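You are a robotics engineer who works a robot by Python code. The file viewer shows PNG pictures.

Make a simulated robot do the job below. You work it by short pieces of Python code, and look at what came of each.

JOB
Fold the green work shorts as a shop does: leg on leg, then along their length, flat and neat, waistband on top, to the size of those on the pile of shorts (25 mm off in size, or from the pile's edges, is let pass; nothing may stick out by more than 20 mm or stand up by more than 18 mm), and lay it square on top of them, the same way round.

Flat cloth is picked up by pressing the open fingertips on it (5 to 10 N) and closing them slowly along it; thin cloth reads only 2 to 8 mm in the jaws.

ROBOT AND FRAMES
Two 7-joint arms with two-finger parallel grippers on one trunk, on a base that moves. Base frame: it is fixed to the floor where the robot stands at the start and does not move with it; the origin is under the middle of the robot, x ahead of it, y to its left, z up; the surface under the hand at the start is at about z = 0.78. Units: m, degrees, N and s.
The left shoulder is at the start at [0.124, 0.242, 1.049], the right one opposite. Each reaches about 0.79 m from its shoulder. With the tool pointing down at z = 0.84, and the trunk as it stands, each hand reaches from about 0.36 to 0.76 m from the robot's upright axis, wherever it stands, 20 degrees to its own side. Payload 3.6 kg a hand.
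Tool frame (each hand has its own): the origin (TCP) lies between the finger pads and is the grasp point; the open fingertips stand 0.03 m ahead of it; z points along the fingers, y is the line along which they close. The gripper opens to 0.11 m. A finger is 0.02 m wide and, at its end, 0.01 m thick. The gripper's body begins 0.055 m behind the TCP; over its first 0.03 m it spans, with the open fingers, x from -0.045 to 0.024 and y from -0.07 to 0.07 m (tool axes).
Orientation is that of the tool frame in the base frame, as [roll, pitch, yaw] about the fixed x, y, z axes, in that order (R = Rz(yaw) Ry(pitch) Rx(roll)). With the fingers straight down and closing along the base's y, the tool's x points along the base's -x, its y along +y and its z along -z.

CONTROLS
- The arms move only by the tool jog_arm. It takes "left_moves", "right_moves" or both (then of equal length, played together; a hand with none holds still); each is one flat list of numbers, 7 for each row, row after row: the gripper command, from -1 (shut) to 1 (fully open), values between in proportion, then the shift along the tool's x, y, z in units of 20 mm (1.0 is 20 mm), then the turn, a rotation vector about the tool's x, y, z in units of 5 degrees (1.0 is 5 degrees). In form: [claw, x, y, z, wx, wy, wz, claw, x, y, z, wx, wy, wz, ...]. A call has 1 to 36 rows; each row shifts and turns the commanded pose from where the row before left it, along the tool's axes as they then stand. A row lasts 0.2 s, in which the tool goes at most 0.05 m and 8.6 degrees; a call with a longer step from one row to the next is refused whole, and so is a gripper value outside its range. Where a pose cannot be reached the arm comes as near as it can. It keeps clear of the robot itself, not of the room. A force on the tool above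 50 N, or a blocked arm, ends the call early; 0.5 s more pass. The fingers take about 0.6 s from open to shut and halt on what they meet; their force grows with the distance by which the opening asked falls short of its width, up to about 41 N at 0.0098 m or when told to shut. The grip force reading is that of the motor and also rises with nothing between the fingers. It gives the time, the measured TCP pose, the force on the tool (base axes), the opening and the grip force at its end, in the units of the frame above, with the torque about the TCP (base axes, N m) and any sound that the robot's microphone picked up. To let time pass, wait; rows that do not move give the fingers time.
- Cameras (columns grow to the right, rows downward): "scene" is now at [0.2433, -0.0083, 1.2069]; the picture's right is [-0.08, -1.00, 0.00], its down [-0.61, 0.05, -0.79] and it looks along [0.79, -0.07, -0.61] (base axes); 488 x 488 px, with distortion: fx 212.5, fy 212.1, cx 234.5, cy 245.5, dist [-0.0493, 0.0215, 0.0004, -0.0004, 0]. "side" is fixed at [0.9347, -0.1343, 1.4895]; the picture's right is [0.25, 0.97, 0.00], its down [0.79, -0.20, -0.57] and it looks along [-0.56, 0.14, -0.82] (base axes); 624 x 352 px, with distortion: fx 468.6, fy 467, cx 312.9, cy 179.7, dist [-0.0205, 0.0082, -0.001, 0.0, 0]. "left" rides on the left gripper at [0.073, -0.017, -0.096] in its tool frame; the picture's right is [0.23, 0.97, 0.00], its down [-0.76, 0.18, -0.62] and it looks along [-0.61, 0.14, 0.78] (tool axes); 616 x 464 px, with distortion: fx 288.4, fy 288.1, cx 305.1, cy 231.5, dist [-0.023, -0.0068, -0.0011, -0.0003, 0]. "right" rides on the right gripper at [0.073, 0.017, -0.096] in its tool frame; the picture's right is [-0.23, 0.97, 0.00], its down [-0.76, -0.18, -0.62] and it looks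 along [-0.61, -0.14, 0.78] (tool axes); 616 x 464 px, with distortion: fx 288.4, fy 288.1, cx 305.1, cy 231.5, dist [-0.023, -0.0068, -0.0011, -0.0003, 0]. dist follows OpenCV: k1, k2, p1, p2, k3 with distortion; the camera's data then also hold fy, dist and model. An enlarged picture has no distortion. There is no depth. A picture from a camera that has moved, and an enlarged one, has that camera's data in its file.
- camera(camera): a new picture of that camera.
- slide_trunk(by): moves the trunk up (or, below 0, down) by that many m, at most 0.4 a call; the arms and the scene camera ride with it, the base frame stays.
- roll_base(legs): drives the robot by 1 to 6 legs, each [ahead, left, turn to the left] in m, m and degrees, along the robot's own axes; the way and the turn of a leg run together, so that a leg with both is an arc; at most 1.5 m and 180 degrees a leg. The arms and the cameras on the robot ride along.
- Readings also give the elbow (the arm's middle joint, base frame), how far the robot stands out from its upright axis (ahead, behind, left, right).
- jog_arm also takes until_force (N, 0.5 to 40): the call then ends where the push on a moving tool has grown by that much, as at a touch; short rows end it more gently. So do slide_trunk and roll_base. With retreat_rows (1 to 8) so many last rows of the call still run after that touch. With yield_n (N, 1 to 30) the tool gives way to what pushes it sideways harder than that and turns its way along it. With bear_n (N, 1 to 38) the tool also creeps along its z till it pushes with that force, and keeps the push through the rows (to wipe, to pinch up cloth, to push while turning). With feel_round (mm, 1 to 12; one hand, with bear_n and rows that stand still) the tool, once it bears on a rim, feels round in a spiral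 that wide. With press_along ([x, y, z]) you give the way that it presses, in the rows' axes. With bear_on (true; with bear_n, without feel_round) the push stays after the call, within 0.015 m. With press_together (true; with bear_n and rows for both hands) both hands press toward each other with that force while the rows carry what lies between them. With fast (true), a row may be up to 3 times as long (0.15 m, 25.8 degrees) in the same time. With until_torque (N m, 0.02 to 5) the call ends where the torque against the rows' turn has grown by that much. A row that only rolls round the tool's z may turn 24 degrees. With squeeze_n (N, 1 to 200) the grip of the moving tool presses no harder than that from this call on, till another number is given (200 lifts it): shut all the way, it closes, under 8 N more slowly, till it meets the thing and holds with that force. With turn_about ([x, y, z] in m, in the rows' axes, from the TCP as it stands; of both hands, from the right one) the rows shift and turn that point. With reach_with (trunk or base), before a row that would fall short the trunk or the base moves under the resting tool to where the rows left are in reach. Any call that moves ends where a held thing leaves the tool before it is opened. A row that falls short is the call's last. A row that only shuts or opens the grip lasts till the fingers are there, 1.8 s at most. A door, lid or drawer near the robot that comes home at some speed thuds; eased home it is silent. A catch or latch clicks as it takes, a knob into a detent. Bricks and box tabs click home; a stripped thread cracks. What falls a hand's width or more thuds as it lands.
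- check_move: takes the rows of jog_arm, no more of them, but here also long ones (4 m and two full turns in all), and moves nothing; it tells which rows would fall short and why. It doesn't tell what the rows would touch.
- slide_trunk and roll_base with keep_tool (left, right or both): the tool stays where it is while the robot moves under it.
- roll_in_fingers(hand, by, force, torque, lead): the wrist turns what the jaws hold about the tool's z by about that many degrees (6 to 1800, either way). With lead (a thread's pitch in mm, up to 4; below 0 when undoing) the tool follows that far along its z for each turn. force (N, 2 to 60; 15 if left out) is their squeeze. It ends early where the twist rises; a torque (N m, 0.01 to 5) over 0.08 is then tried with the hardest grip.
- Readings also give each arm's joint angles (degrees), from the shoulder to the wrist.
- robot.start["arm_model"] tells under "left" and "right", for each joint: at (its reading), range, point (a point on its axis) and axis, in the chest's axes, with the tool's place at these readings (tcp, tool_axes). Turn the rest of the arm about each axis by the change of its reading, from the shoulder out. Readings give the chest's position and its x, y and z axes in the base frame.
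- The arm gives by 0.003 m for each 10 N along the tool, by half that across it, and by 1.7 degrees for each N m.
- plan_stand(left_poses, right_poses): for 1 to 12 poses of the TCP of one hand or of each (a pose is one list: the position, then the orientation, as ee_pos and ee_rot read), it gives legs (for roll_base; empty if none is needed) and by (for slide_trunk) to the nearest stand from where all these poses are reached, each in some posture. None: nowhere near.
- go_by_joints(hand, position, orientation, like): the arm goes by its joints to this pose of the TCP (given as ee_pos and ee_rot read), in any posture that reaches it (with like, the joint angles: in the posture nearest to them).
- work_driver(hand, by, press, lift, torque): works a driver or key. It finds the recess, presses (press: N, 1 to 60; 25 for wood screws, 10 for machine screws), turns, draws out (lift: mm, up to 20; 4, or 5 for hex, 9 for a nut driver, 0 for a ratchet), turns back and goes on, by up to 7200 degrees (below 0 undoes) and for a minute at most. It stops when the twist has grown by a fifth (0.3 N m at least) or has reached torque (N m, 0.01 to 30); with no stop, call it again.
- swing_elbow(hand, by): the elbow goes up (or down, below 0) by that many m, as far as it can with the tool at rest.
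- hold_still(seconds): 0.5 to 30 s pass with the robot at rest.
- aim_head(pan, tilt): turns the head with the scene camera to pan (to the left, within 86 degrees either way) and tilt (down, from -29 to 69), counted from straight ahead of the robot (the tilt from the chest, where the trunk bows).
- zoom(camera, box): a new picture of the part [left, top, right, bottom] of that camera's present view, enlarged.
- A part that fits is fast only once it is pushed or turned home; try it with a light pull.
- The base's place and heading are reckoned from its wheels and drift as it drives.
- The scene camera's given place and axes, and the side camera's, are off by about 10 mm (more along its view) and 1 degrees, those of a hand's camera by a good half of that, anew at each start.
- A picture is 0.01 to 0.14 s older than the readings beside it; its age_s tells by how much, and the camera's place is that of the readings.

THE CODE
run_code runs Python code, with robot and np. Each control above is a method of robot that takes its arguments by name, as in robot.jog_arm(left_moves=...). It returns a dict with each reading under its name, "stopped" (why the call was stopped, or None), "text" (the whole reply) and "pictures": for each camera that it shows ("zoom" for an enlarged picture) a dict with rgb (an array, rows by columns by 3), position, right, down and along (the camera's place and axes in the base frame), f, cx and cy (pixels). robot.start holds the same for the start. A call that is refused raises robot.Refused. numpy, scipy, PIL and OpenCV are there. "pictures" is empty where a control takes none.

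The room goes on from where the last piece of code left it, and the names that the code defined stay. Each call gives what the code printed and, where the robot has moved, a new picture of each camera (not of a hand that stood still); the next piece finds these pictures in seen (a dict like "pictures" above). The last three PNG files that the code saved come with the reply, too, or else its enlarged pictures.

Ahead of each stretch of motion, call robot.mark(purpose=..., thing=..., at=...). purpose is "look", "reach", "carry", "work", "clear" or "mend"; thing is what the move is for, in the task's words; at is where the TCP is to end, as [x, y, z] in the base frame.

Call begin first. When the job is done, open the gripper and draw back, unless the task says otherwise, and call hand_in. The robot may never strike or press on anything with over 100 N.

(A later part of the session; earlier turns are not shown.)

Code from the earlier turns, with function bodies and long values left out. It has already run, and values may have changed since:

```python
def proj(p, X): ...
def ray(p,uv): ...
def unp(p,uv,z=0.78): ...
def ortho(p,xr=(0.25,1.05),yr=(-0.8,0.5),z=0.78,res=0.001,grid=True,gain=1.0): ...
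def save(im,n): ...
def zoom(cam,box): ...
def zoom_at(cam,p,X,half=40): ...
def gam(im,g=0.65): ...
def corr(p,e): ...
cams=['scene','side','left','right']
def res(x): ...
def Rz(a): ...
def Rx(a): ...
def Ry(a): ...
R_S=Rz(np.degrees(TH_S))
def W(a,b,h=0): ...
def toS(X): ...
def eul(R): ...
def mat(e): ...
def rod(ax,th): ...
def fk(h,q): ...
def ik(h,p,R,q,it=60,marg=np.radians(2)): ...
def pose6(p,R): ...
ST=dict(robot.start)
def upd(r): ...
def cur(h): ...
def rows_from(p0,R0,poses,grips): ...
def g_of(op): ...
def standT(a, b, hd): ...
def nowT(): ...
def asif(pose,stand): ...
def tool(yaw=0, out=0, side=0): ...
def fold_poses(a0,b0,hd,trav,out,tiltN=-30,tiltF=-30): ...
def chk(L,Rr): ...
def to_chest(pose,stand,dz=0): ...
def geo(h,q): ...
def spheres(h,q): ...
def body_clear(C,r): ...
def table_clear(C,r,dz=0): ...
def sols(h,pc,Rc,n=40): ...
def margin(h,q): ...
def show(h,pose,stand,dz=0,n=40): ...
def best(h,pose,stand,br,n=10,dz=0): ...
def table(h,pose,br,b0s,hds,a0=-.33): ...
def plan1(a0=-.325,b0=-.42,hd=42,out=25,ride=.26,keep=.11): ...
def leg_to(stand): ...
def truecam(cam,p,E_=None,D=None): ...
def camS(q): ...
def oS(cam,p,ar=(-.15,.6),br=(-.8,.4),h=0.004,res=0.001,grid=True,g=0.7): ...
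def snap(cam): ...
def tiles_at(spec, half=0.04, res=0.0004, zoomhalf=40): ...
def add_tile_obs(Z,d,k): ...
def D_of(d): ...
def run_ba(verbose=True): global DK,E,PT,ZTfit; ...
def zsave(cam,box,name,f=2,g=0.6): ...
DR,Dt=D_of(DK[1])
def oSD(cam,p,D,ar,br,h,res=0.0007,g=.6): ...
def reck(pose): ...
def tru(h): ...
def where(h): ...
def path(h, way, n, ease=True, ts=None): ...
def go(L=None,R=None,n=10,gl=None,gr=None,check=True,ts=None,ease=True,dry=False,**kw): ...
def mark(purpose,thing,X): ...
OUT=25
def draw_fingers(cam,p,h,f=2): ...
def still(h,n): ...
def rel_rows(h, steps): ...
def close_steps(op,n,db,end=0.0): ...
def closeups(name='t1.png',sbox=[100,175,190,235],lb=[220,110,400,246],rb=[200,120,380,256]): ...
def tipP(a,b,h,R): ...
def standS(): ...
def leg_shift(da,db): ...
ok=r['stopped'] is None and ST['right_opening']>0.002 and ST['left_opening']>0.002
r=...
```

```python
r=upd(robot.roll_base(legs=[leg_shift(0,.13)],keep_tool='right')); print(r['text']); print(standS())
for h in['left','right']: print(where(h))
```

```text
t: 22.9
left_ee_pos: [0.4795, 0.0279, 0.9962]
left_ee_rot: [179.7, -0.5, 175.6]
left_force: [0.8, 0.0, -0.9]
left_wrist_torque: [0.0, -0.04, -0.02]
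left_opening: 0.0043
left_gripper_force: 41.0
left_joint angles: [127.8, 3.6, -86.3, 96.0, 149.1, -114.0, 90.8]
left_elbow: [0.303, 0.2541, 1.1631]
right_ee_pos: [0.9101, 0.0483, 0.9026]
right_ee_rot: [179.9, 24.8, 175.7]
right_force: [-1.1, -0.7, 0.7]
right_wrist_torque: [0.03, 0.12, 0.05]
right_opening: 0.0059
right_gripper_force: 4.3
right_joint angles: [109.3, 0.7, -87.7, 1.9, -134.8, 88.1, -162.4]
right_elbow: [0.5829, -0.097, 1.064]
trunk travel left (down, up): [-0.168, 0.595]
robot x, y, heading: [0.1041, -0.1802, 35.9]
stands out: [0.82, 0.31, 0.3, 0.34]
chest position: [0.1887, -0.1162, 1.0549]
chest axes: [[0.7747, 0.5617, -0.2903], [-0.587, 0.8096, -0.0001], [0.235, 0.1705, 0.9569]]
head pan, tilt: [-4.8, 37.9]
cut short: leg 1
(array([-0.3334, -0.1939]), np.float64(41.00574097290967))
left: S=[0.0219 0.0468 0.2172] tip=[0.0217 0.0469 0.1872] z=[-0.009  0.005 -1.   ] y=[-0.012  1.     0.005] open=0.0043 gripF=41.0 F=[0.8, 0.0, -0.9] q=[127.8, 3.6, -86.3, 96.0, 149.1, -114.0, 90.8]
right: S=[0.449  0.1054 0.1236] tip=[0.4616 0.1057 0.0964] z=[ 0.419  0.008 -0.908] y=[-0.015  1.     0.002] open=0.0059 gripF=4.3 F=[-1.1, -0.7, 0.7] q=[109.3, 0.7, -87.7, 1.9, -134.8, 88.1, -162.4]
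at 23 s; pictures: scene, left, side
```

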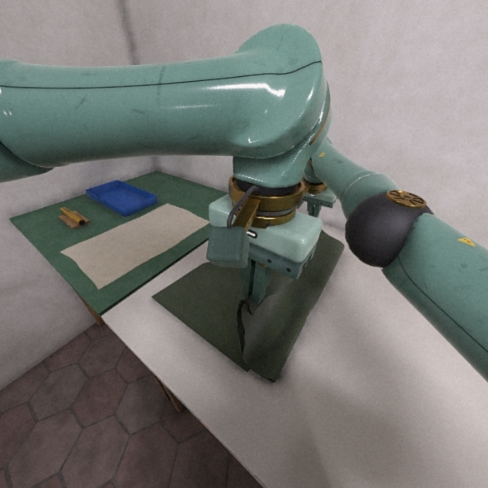

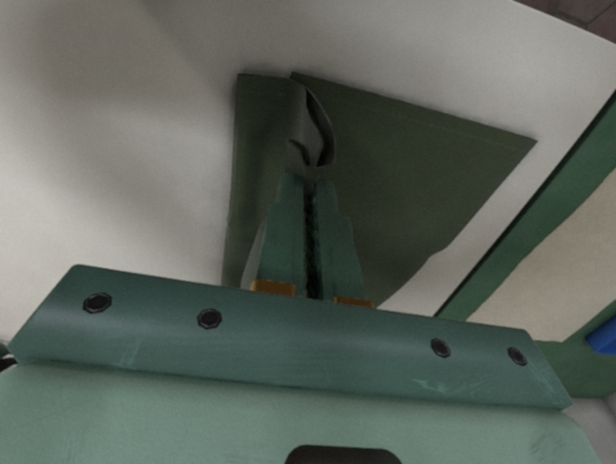

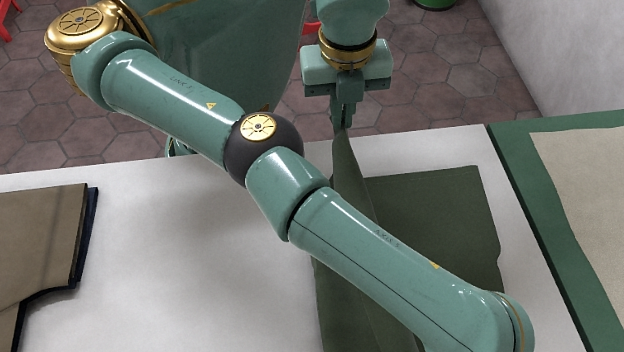

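```python
q=np.radians(ST['right_joint angles'])
for j4 in [2,5,10,15,20,30,40]:
    qq=q.copy(); qq[3]=np.radians(j4); g=geo('right',qq); print(j4,np.linalg.norm(g['wr']-g['sh']).round(4))
print('a',go(R=[tipP(.462,.07,.10,tool(out=OUT))],n=4,dry=True) is None)
print('b',go(R=[tipP(.462,.1057,.096,tool(out=OUT,side=10))],n=4,dry=True) is None)
print('c',go(R=[tipP(.455,.1057,.096,tool(out=OUT+5,side=5))],n=4,dry=True) is None)
print('d',go(L=[tipP(.022,.15,.19,tool(side=-10))],n=6,dry=True) is None)
Pn={c:snap(c) for c in cams}
save(np.hstack([oS('left',Pn['left'],(-.12,.55),(-.15,.42)),oS('right',Pn['right'],(-.12,.55),(-.15,.42))]),'t1.png')
save(np.hstack([oS('scene',Pn['scene'],(-.12,.55),(-.15,.42)),oS('side',Pn['side'],(-.12,.55),(-.15,.42))]),'t2.png')
```

```text
2 0.601
5 0.602
10 0.6028
15 0.6025
20 0.6011
30 0.5947
40 0.5839
right hand would fall short: row 1, 2, 3, 4 (row 1: joint 4 at its end (1 is at the shoulder); short by 0.005 m and 0.0 degrees; another posture of the arm reaches the last pose; with reach_with the robot looks for a place from which the rows are in reach)
a False
every row is in reach
b False
right hand would fall short: row 2, 3 (row 2: joint 4 at its end (1 is at the shoulder); short by 0.003 m and 2.0 degrees; another posture of the arm reaches the last pose; with reach_with the robot looks for a place from which the rows are in reach)
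c False
every row is in reach
d False
at 24 s; pictures: scene, side, t1.png, t2.png
```

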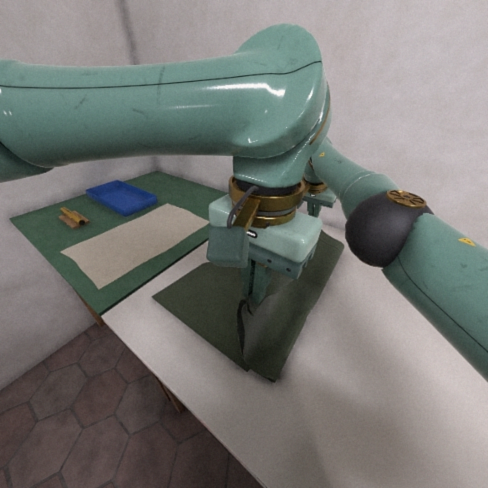

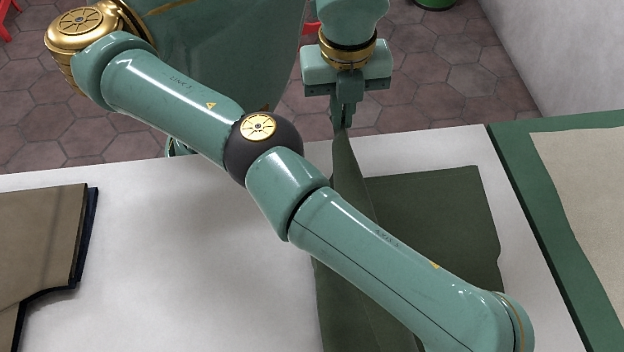

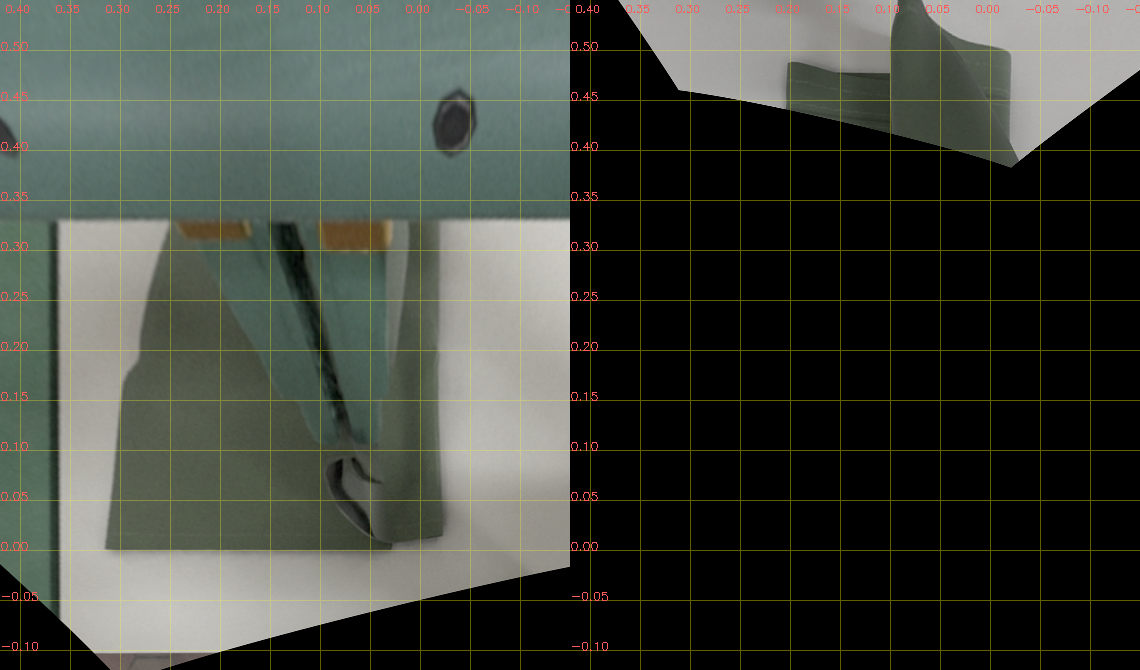

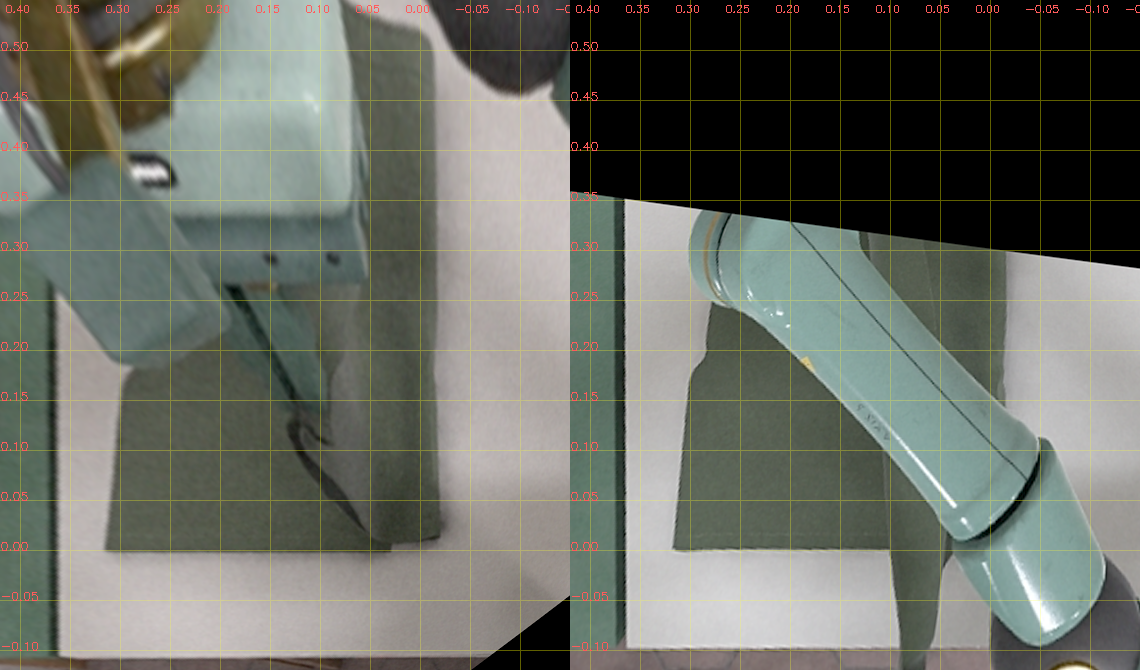

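```python
def chestT():
    Rc=np.array(ST['chest axes']).T; u,_,vt=np.linalg.svd(Rc); return np.array(ST['chest position']),u@vt
def fkw(h,q):
    Pc,Rc=chestT(); p,R,_,_=fk(h,q); return Pc+Rc@p,Rc@R
def ikw(h,pose_reck,q):
    Pc,Rc=chestT(); p,R=pose_reck; return ik(h,Rc.T@(p-Pc),Rc.T@R,q)
q0=np.radians(ST['right_joint angles']); print(fkw('right',q0)[0],cur('right')[0])
tgt=reck(tipP(.462,.108,.09,tool(out=30)))
qs=q0.copy(); qs[3]=np.radians(35); qs[1]+=np.radians(14)
q1,e=ikw('right',tgt,qs); print(np.degrees(q1).round(1),e)
for t in np.linspace(0,1,6):
    p,R=fkw('right',q0+t*(q1-q0)); print(toS(DR@(p+0.03*R[:,2])+Dt))
```

```text
[0.9097 0.0475 0.9031] [0.9101 0.0483 0.9026]
[ 108.2   14.7  -91.5   34.  -141.8   90.8 -143.3] 8.162255753381181e-05
[0.4613 0.1048 0.0969]
[0.4645 0.1075 0.0972]
[0.4661 0.1092 0.0967]
[0.4663 0.1099 0.0953]
[0.4649 0.1094 0.0931]
[0.462 0.108 0.09 ]
at 24 s; pictures: none, as the robot has not moved
```

```python
mark('mend','bend the stretched right elbow while holding the waistband',W(.447,.108,.116))
r=upd(robot.go_by_joints(hand='right',position=[float(v) for v in tgt[0]],orientation=[float(v) for v in eul(tgt[1])],like=[float(v) for v in np.degrees(q1)]))
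print(r['stopped'],where('right'))
if ST['right_joint angles'][3]>20 and ST['right_opening']>0.002:
    mark('work','fold the right leg of the green shorts onto the left leg',W(.025,.27,.04))
    r=upd(robot.roll_base(legs=[leg_shift(0,.13)],keep_tool='right')); print(r['stopped'],r['text'].split('\n')[-1]); print(standS())
    for h in['left','right']: print(where(h))
```

```text
None right: S=[0.4473 0.1079 0.1159] tip=[0.4622 0.1079 0.0899] z=[ 0.497  0.001 -0.868] y=[-0.002  1.     0.   ] open=0.0059 gripF=4.2 F=[-1.0, -0.7, 0.8] q=[108.9, 14.8, -93.1, 34.2, -140.0, 90.5, -143.1]
None head pan, tilt: [-4.8, 37.9]
(array([-0.3332, -0.0621]), np.float64(41.40574097290966))
left: S=[0.0241 0.1752 0.217 ] tip=[0.0239 0.1753 0.187 ] z=[-0.007  0.005 -1.   ] y=[-0.012  1.     0.005] open=0.0043 gripF=40.7 F=[2.1, -0.7, -1.3] q=[127.8, 3.6, -86.3, 96.0, 149.0, -114.0, 90.8]
right: S=[0.4484 0.1079 0.1156] tip=[0.4633 0.1079 0.0896] z=[ 0.497  0.002 -0.868] y=[-0.004  1.     0.   ] open=0.0039 gripF=41.4 F=[-1.2, 0.0, 1.5] q=[111.9, 44.8, -96.4, 75.1, -142.9, 94.6, -134.2]
at 29 s; pictures: scene, right, left, side
```

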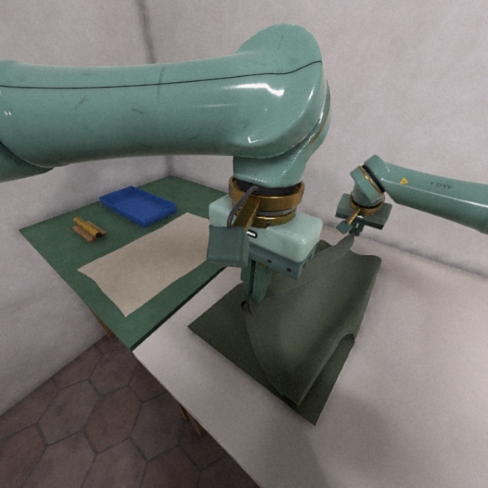

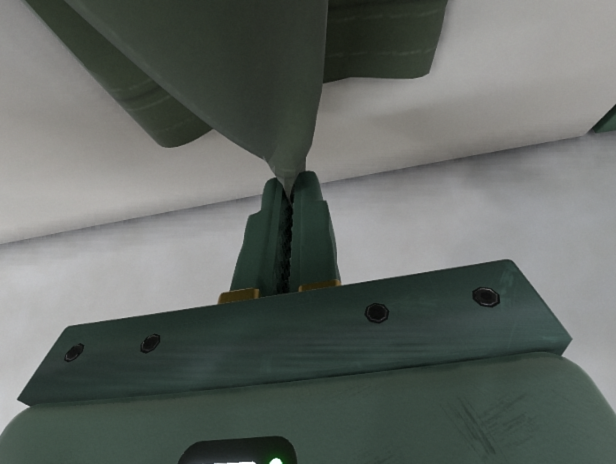

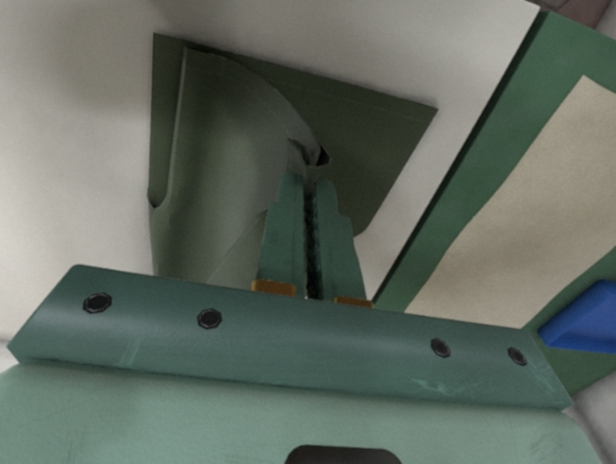

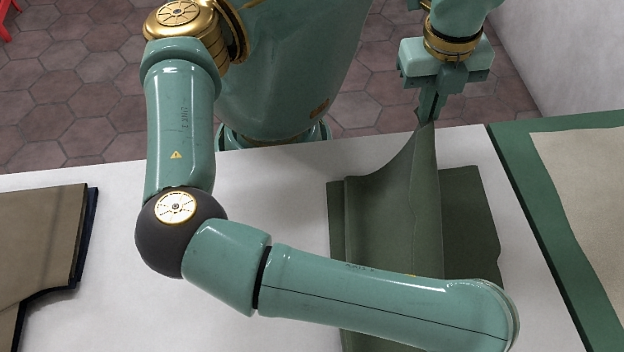

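```python
def views(ar=(-.12,.55),br=(-.15,.42),h=.004,cs=('left','right','scene','side'),res=.001):
    Pn={c:snap(c) for c in cs}
    ims=[oS(c,Pn[c],ar,br,h,res) for c in cs]
    save(np.hstack(ims[:2]),'t1.png')
    if len(ims)>2: save(np.hstack(ims[2:]),'t2.png')
    return Pn
Pn=views()
pz=zsave('scene',[180,210,410,440],'z0.png')
```

```text
at 29 s; pictures: t1.png, t2.png, z0.png
```

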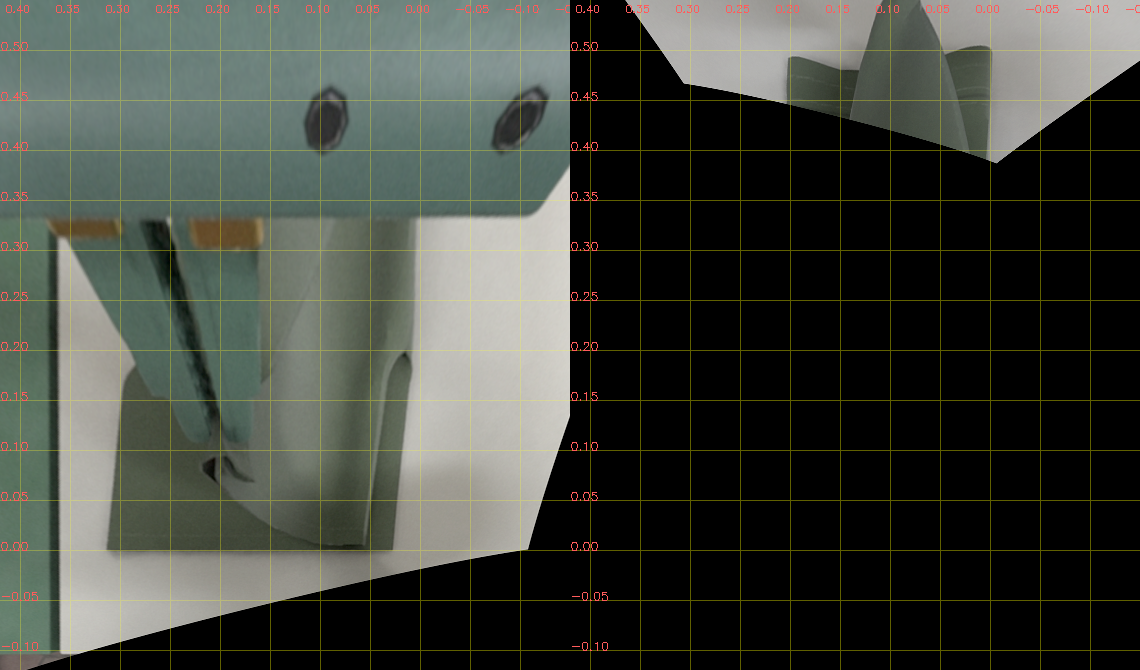

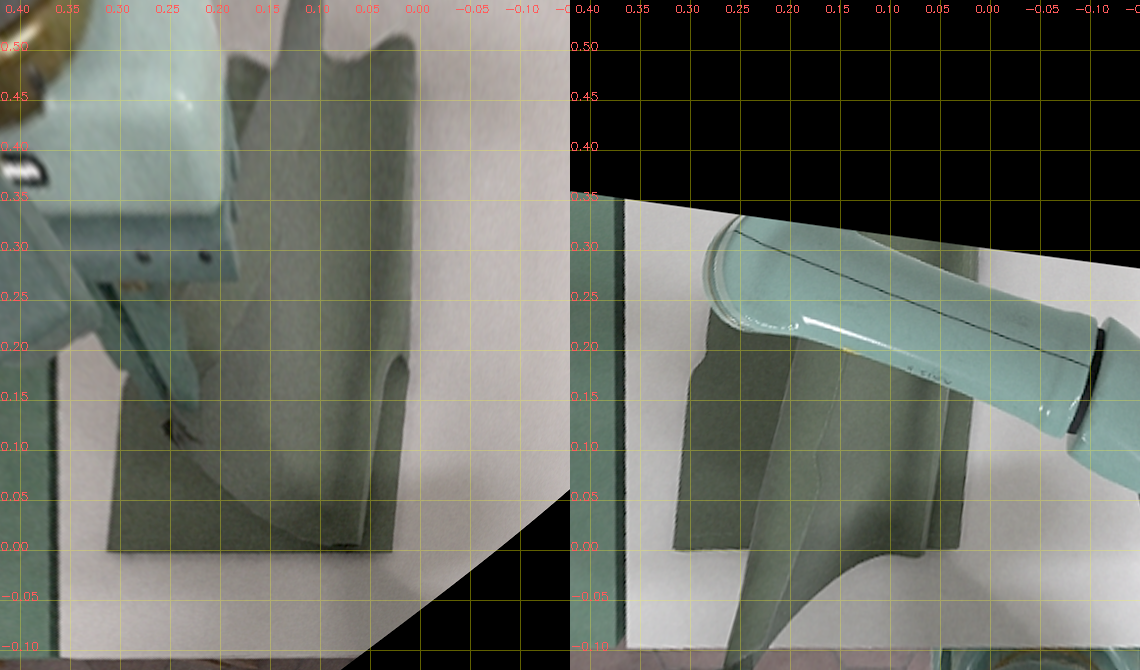

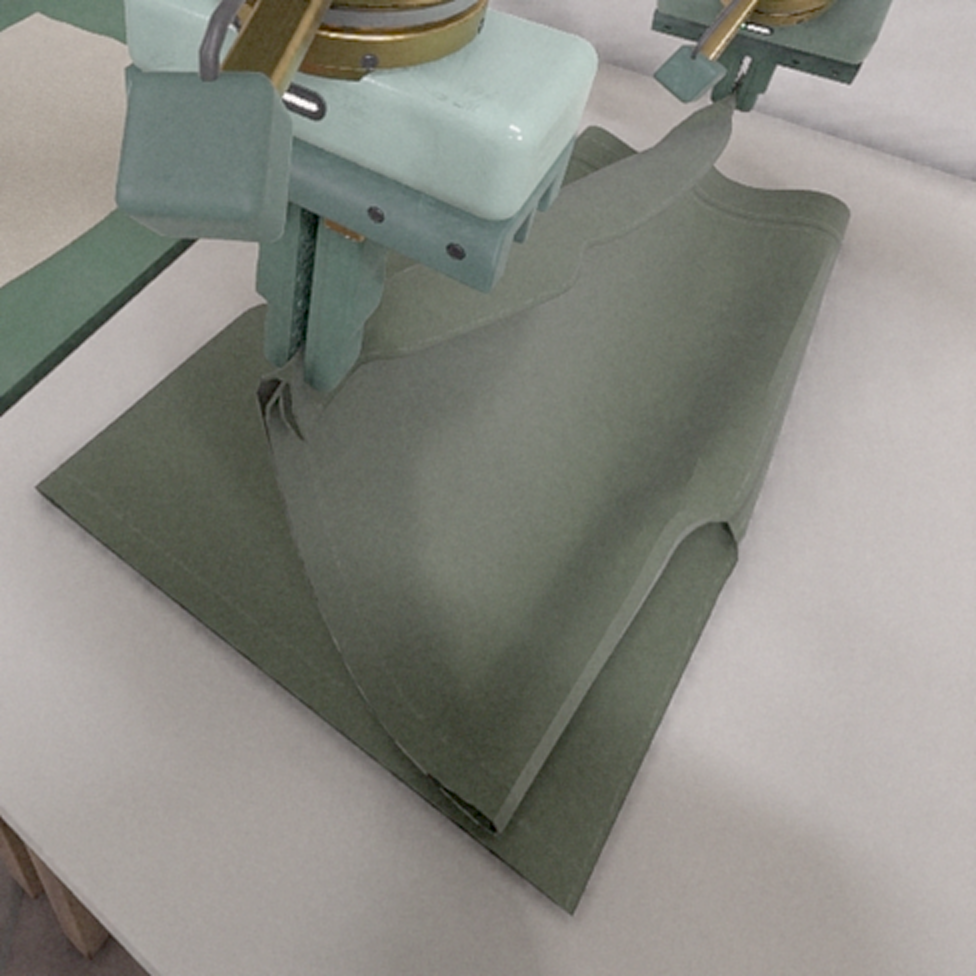

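```python
mark('mend','ease the top leg back so that the inner edges meet',W(.025,.105,.20))
r=go(L=[tipP(.024,.105,.172,tool(side=-15))],R=[tipP(.462,.098,.082,tool(out=30,side=-6))],n=8)
Pn=views()
pz=zsave('scene',[180,210,410,440],'z0.png')
```

```text
stopped: None t 31.2
left: S=[0.024  0.1116 0.2014] tip=[0.024  0.1039 0.1724] z=[-0.    -0.259 -0.966] y=[ 0.002  0.966 -0.259] open=0.0043 gripF=41.1 F=[0.2, 0.2, -0.8] q=[119.1, 1.5, -80.8, 97.9, 143.4, -102.4, 89.2]
right: S=[0.4469 0.1003 0.1078] tip=[0.4618 0.0976 0.0819] z=[ 0.498 -0.09  -0.862] y=[-0.001  0.995 -0.104] open=0.0039 gripF=40.7 F=[0.3, -0.2, 0.4] q=[113.1, 42.9, -100.3, 73.8, -144.4, 98.3, -136.9]
["left joints allow a turn about the tool's z of: [300.0, -110.0]", "right joints allow a turn about the tool's z of: [320.0, -40.0]"]
at 32 s; pictures: scene, right, left, side, t1.png, t2.png, z0.png
```

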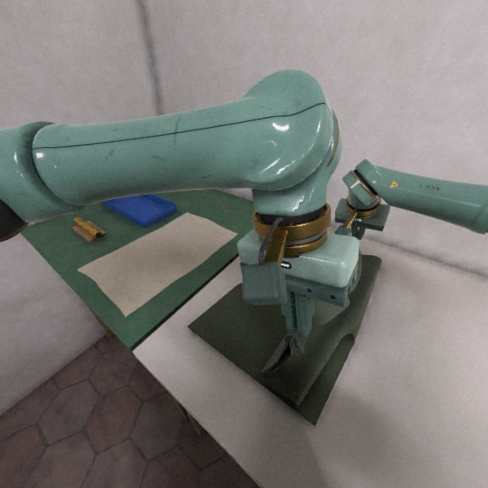

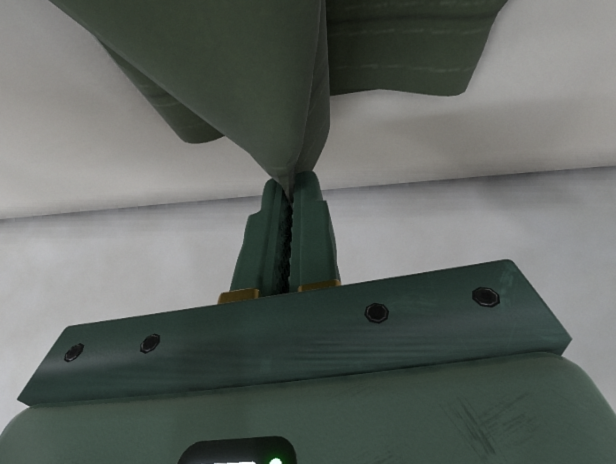

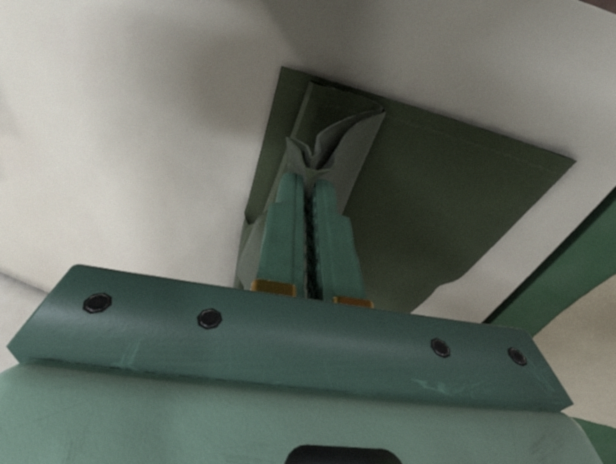

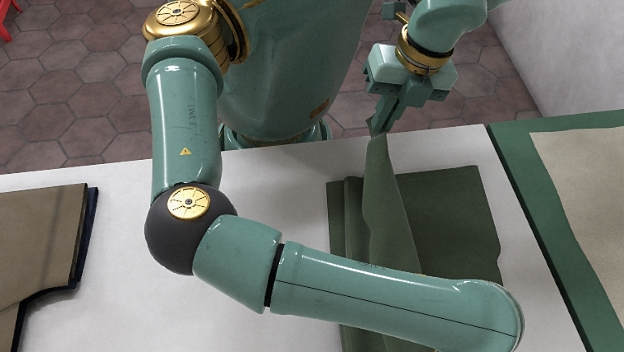

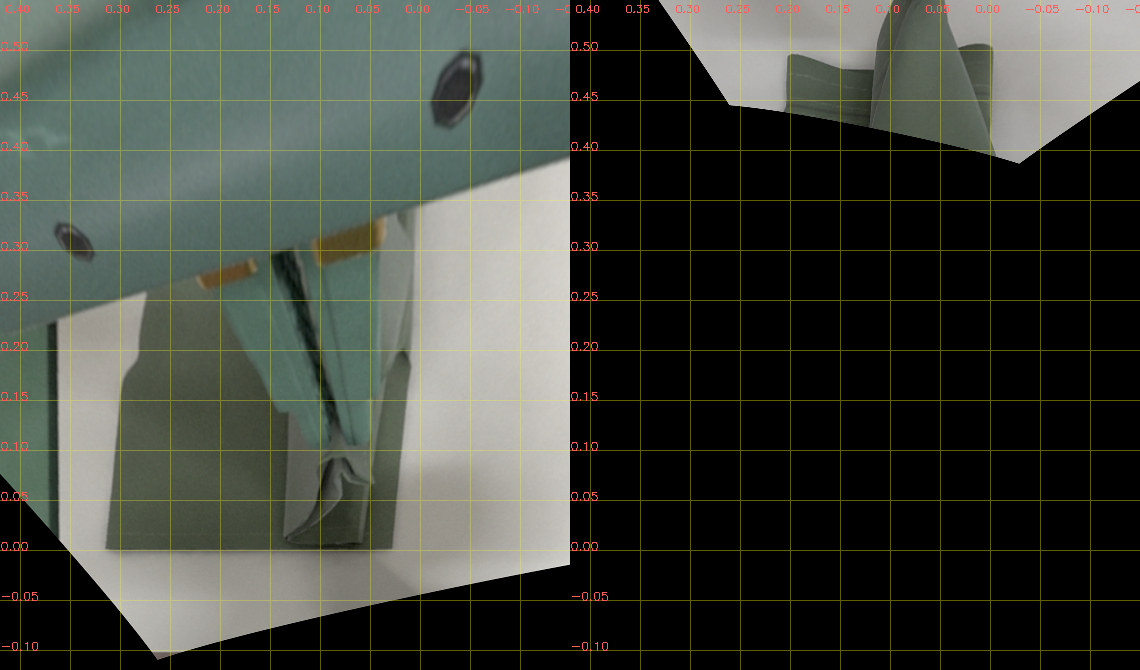

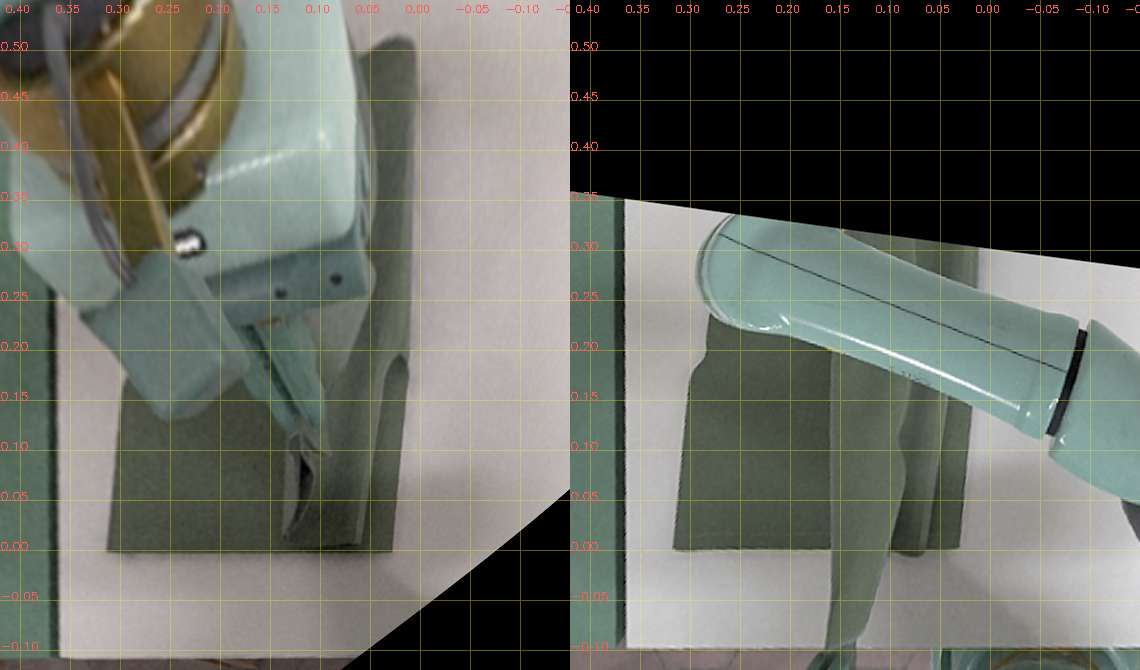

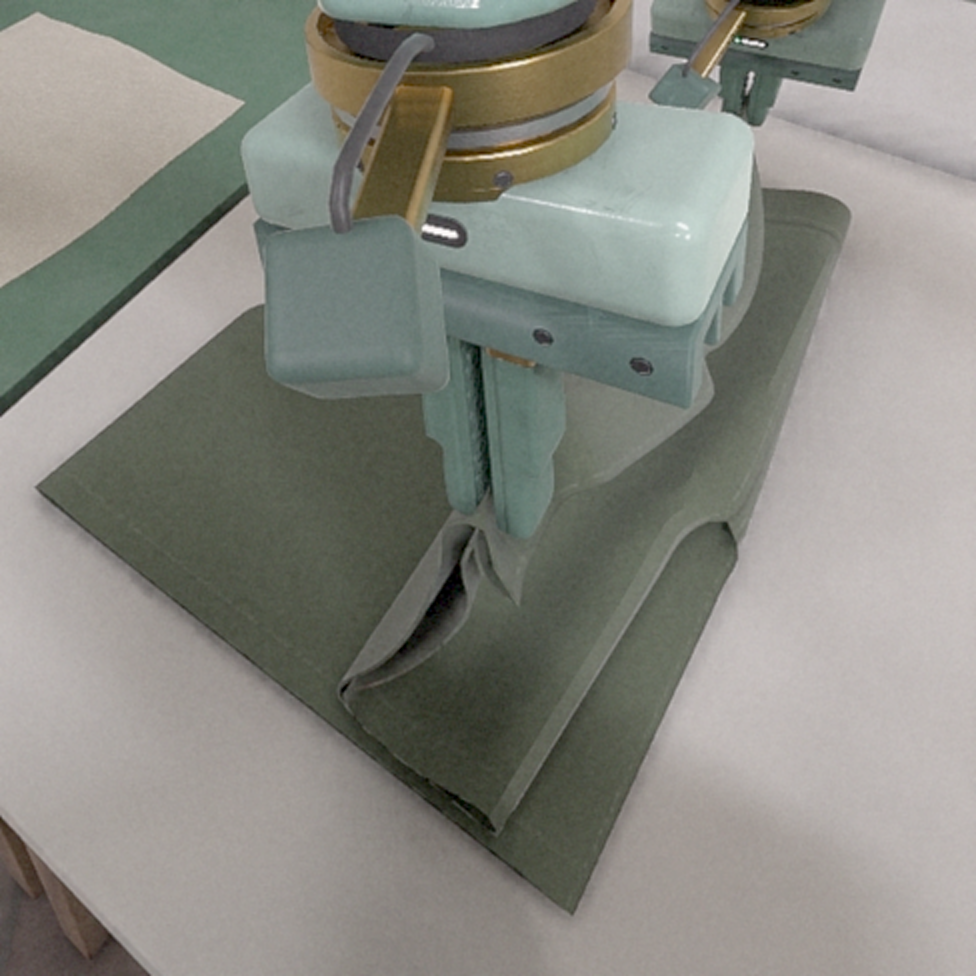

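```python
pz=zsave('scene',[255,360,335,440],'z0.png',g=.5)
pz=zsave('left',[260,50,400,155],'z1.png',f=1.6,g=.5)
pz=zsave('scene',[315,305,375,365],'z2.png',f=1.5,g=.5)
```

```text
at 32 s; pictures: z0.png, z1.png, z2.png
```

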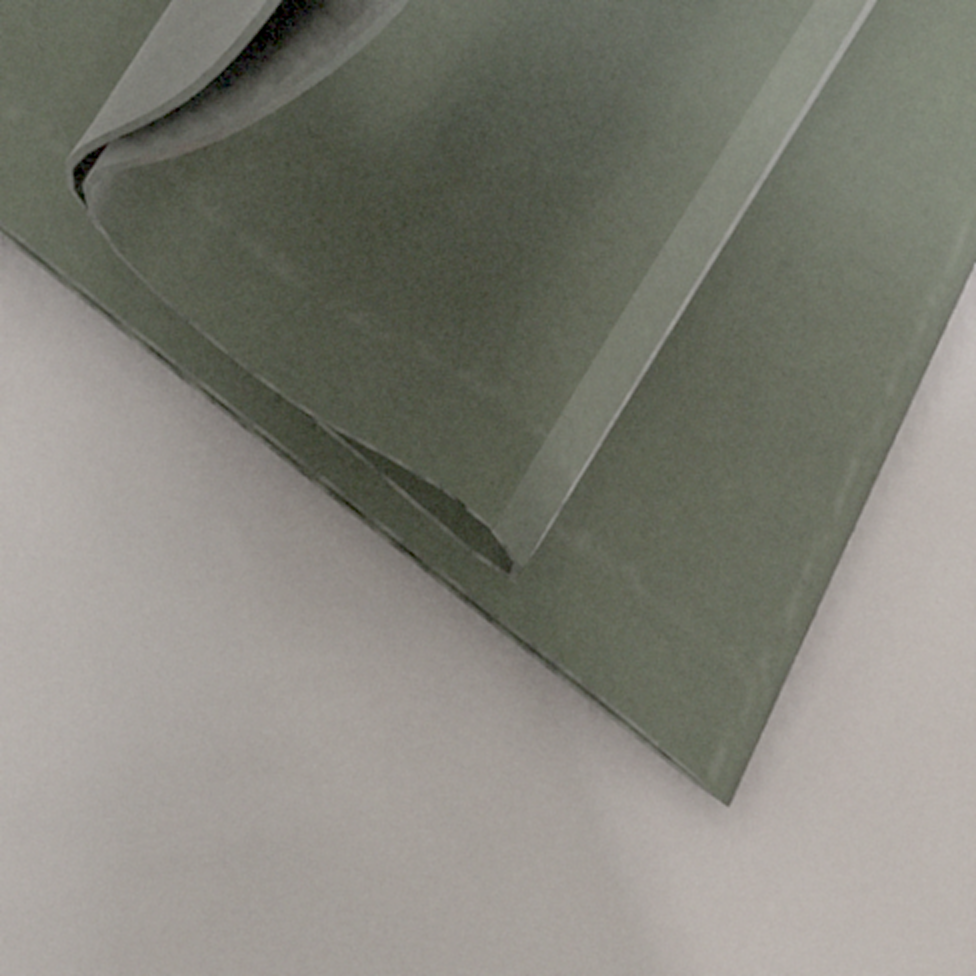

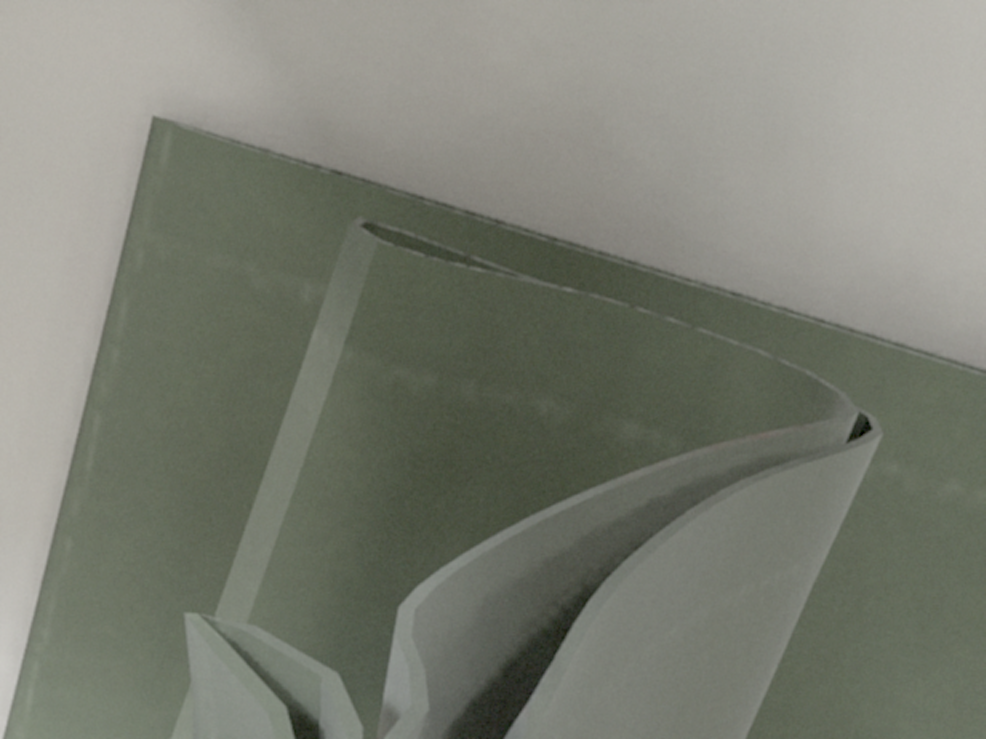

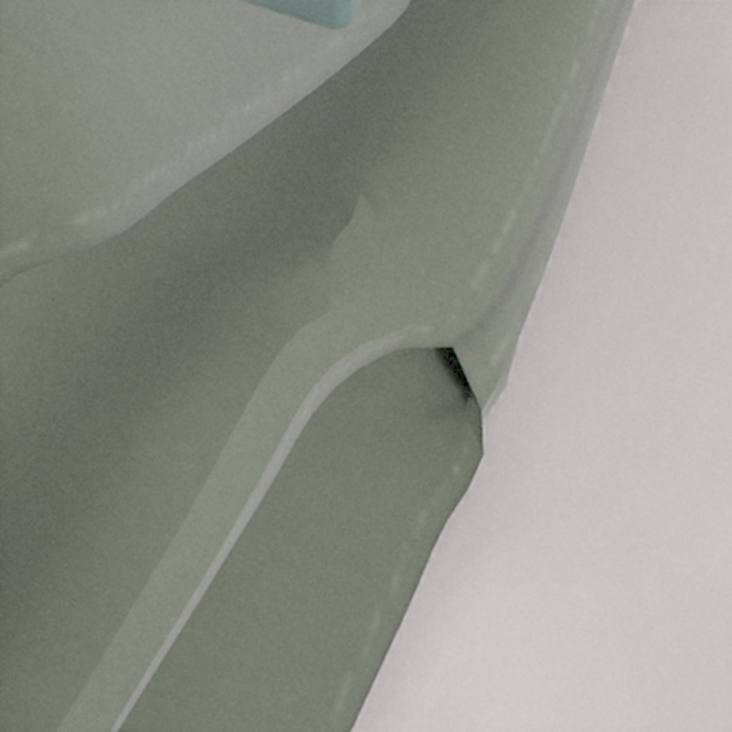

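```python
r=go(L=[tipP(.024,.072,.22,tool(side=-12)),tipP(.024,.04,.243,tool(side=-10))],R=[tipP(.461,.078,.11,tool(out=30,side=-6)),tipP(.460,.055,.132,tool(out=30,side=-6))],n=7,ts=[0,.6,1])
Pn=views()
pz=zsave('scene',[180,210,410,440],'z0.png')
```

```text
stopped: None t 33.5
left: S=[0.0242 0.046  0.2724] tip=[0.0243 0.0408 0.2428] z=[ 0.001 -0.172 -0.985] y=[ 0.002  0.985 -0.172] open=0.0043 gripF=41.9 F=[0.7, 0.0, -1.0] q=[133.0, -10.5, -77.9, 86.5, 154.9, -108.3, 95.3]
right: S=[0.4445 0.0577 0.1578] tip=[0.4595 0.055  0.132 ] z=[ 0.5   -0.091 -0.861] y=[-0.002  0.994 -0.106] open=0.0039 gripF=41.7 F=[0.4, -0.6, 0.4] q=[120.7, 50.2, -101.9, 81.2, -143.9, 103.7, -141.9]
["left joints allow a turn about the tool's z of: [310.0, -90.0]", "right joints allow a turn about the tool's z of: [320.0, -40.0]"]
at 35 s; pictures: scene, right, left, side, t1.png, t2.png, z0.png
```

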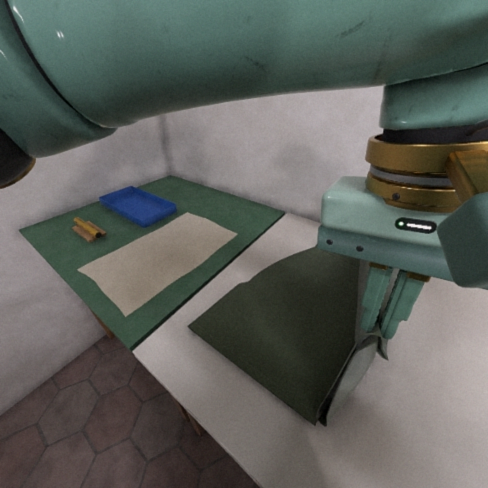

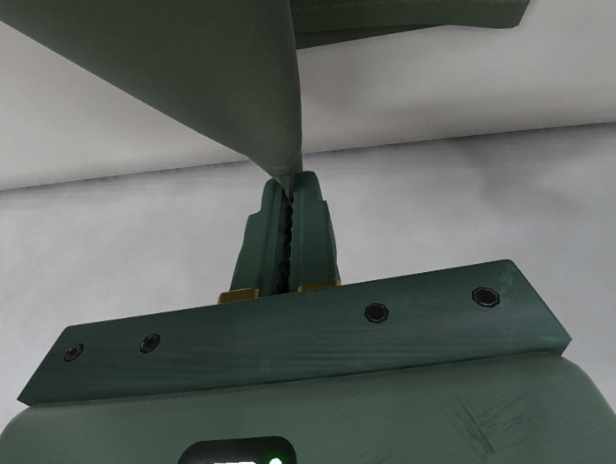

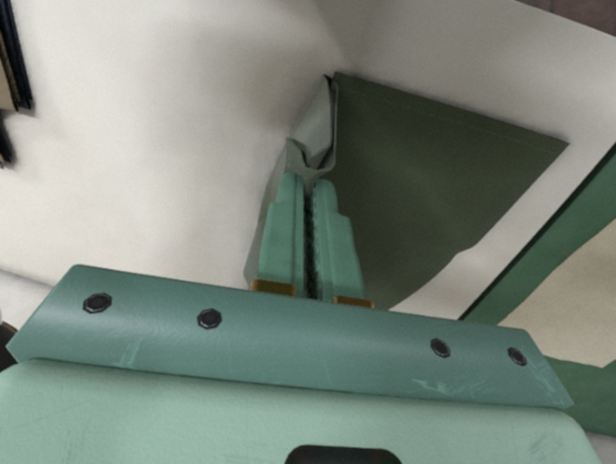

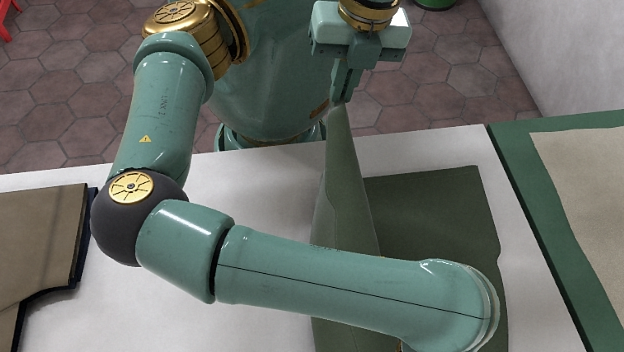

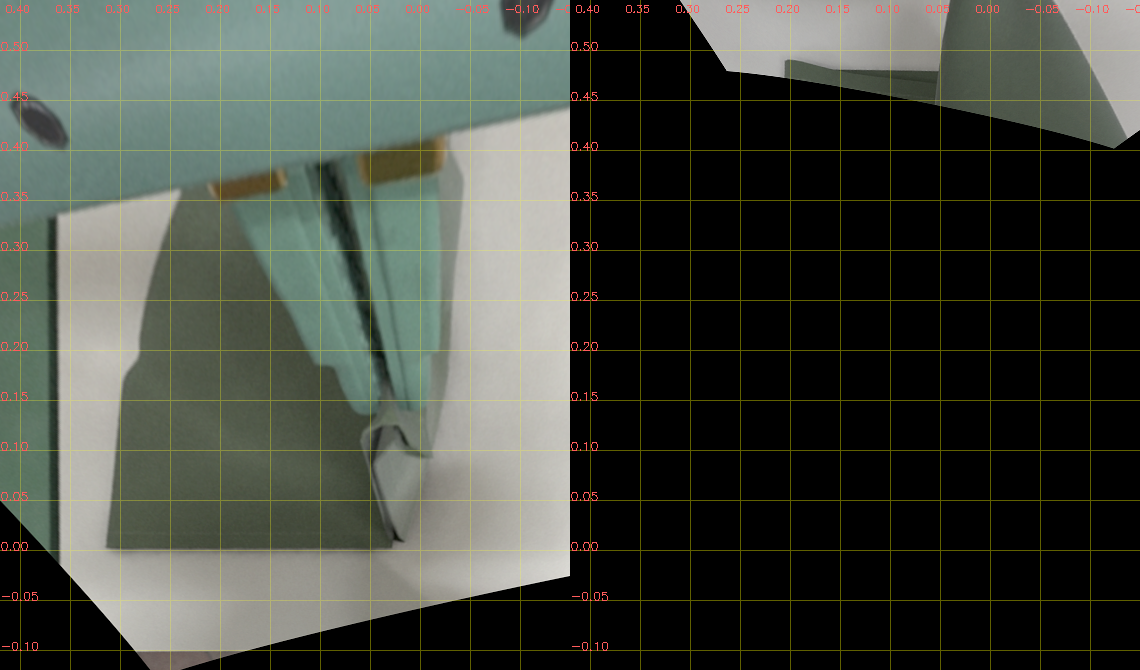

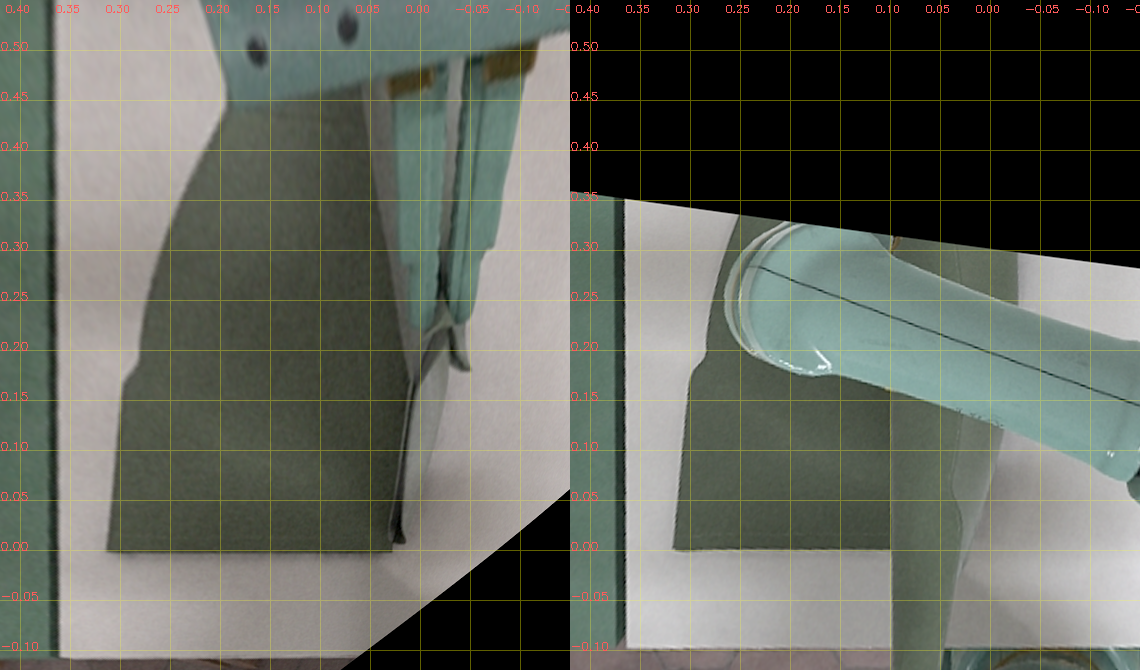

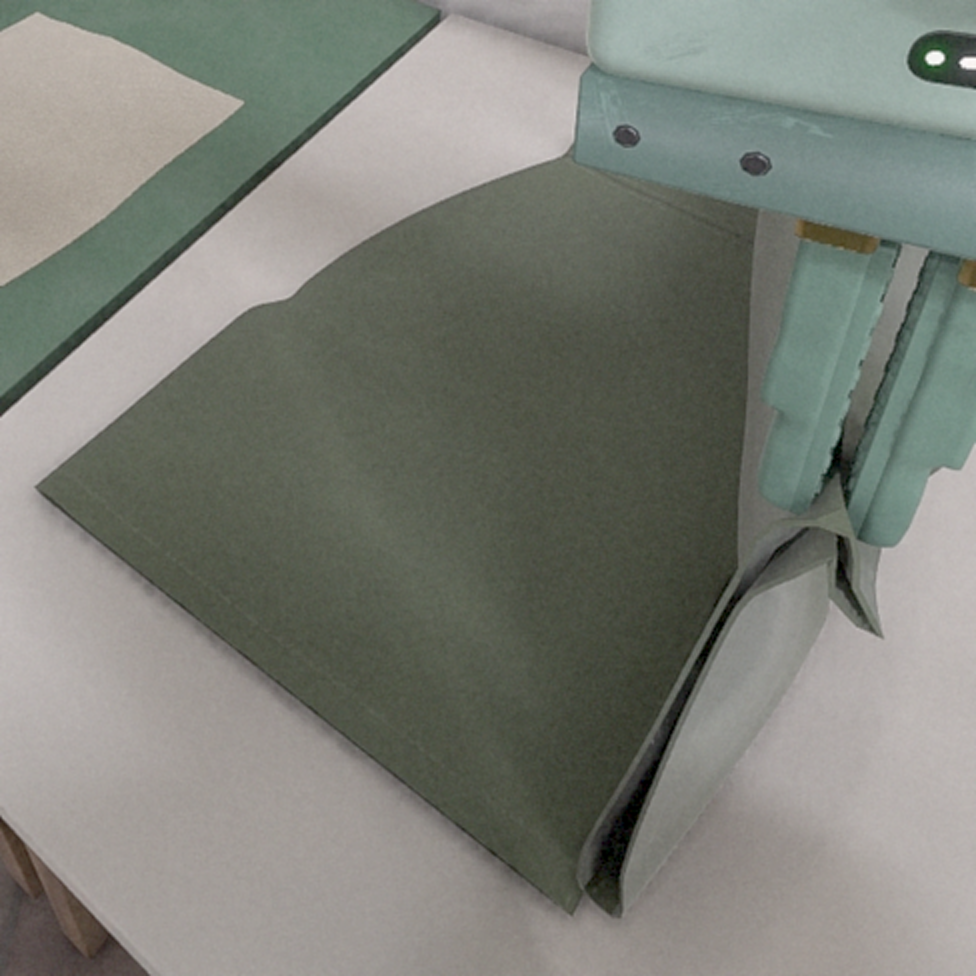

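```python
mark('work','lay the right leg of the green shorts on the left leg',W(.021,.27,.045))
r=go(L=[tipP(.021,.085,.22,tool(side=-12)),tipP(.021,.136,.185,tool(side=-16))],R=[tipP(.462,.072,.113,tool(out=30,side=-7)),tipP(.462,.092,.092,tool(out=30,side=-9))],n=8,ts=[0,.45,1])
Pn=views()
pz=zsave('scene',[180,210,410,440],'z0.png')
```

```text
stopped: None t 37.0
left: S=[0.0201 0.144  0.2135] tip=[0.0201 0.1358 0.1846] z=[ 0.001 -0.274 -0.962] y=[-0.003  0.962 -0.274] open=0.0043 gripF=41.0 F=[0.9, -0.2, -0.9] q=[119.2, 6.5, -79.6, 98.5, 146.5, -104.9, 86.9]
right: S=[0.4471 0.0963 0.1181] tip=[0.4623 0.0924 0.0925] z=[ 0.504 -0.131 -0.853] y=[-0.001  0.988 -0.152] open=0.0039 gripF=41.0 F=[-0.3, -0.6, 1.1] q=[115.4, 42.0, -102.7, 73.1, -144.6, 100.8, -139.3]
["left joints allow a turn about the tool's z of: [300.0, -110.0]", "right joints allow a turn about the tool's z of: [320.0, -40.0]"]
at 38 s; pictures: scene, right, left, side, t1.png, t2.png, z0.png
```

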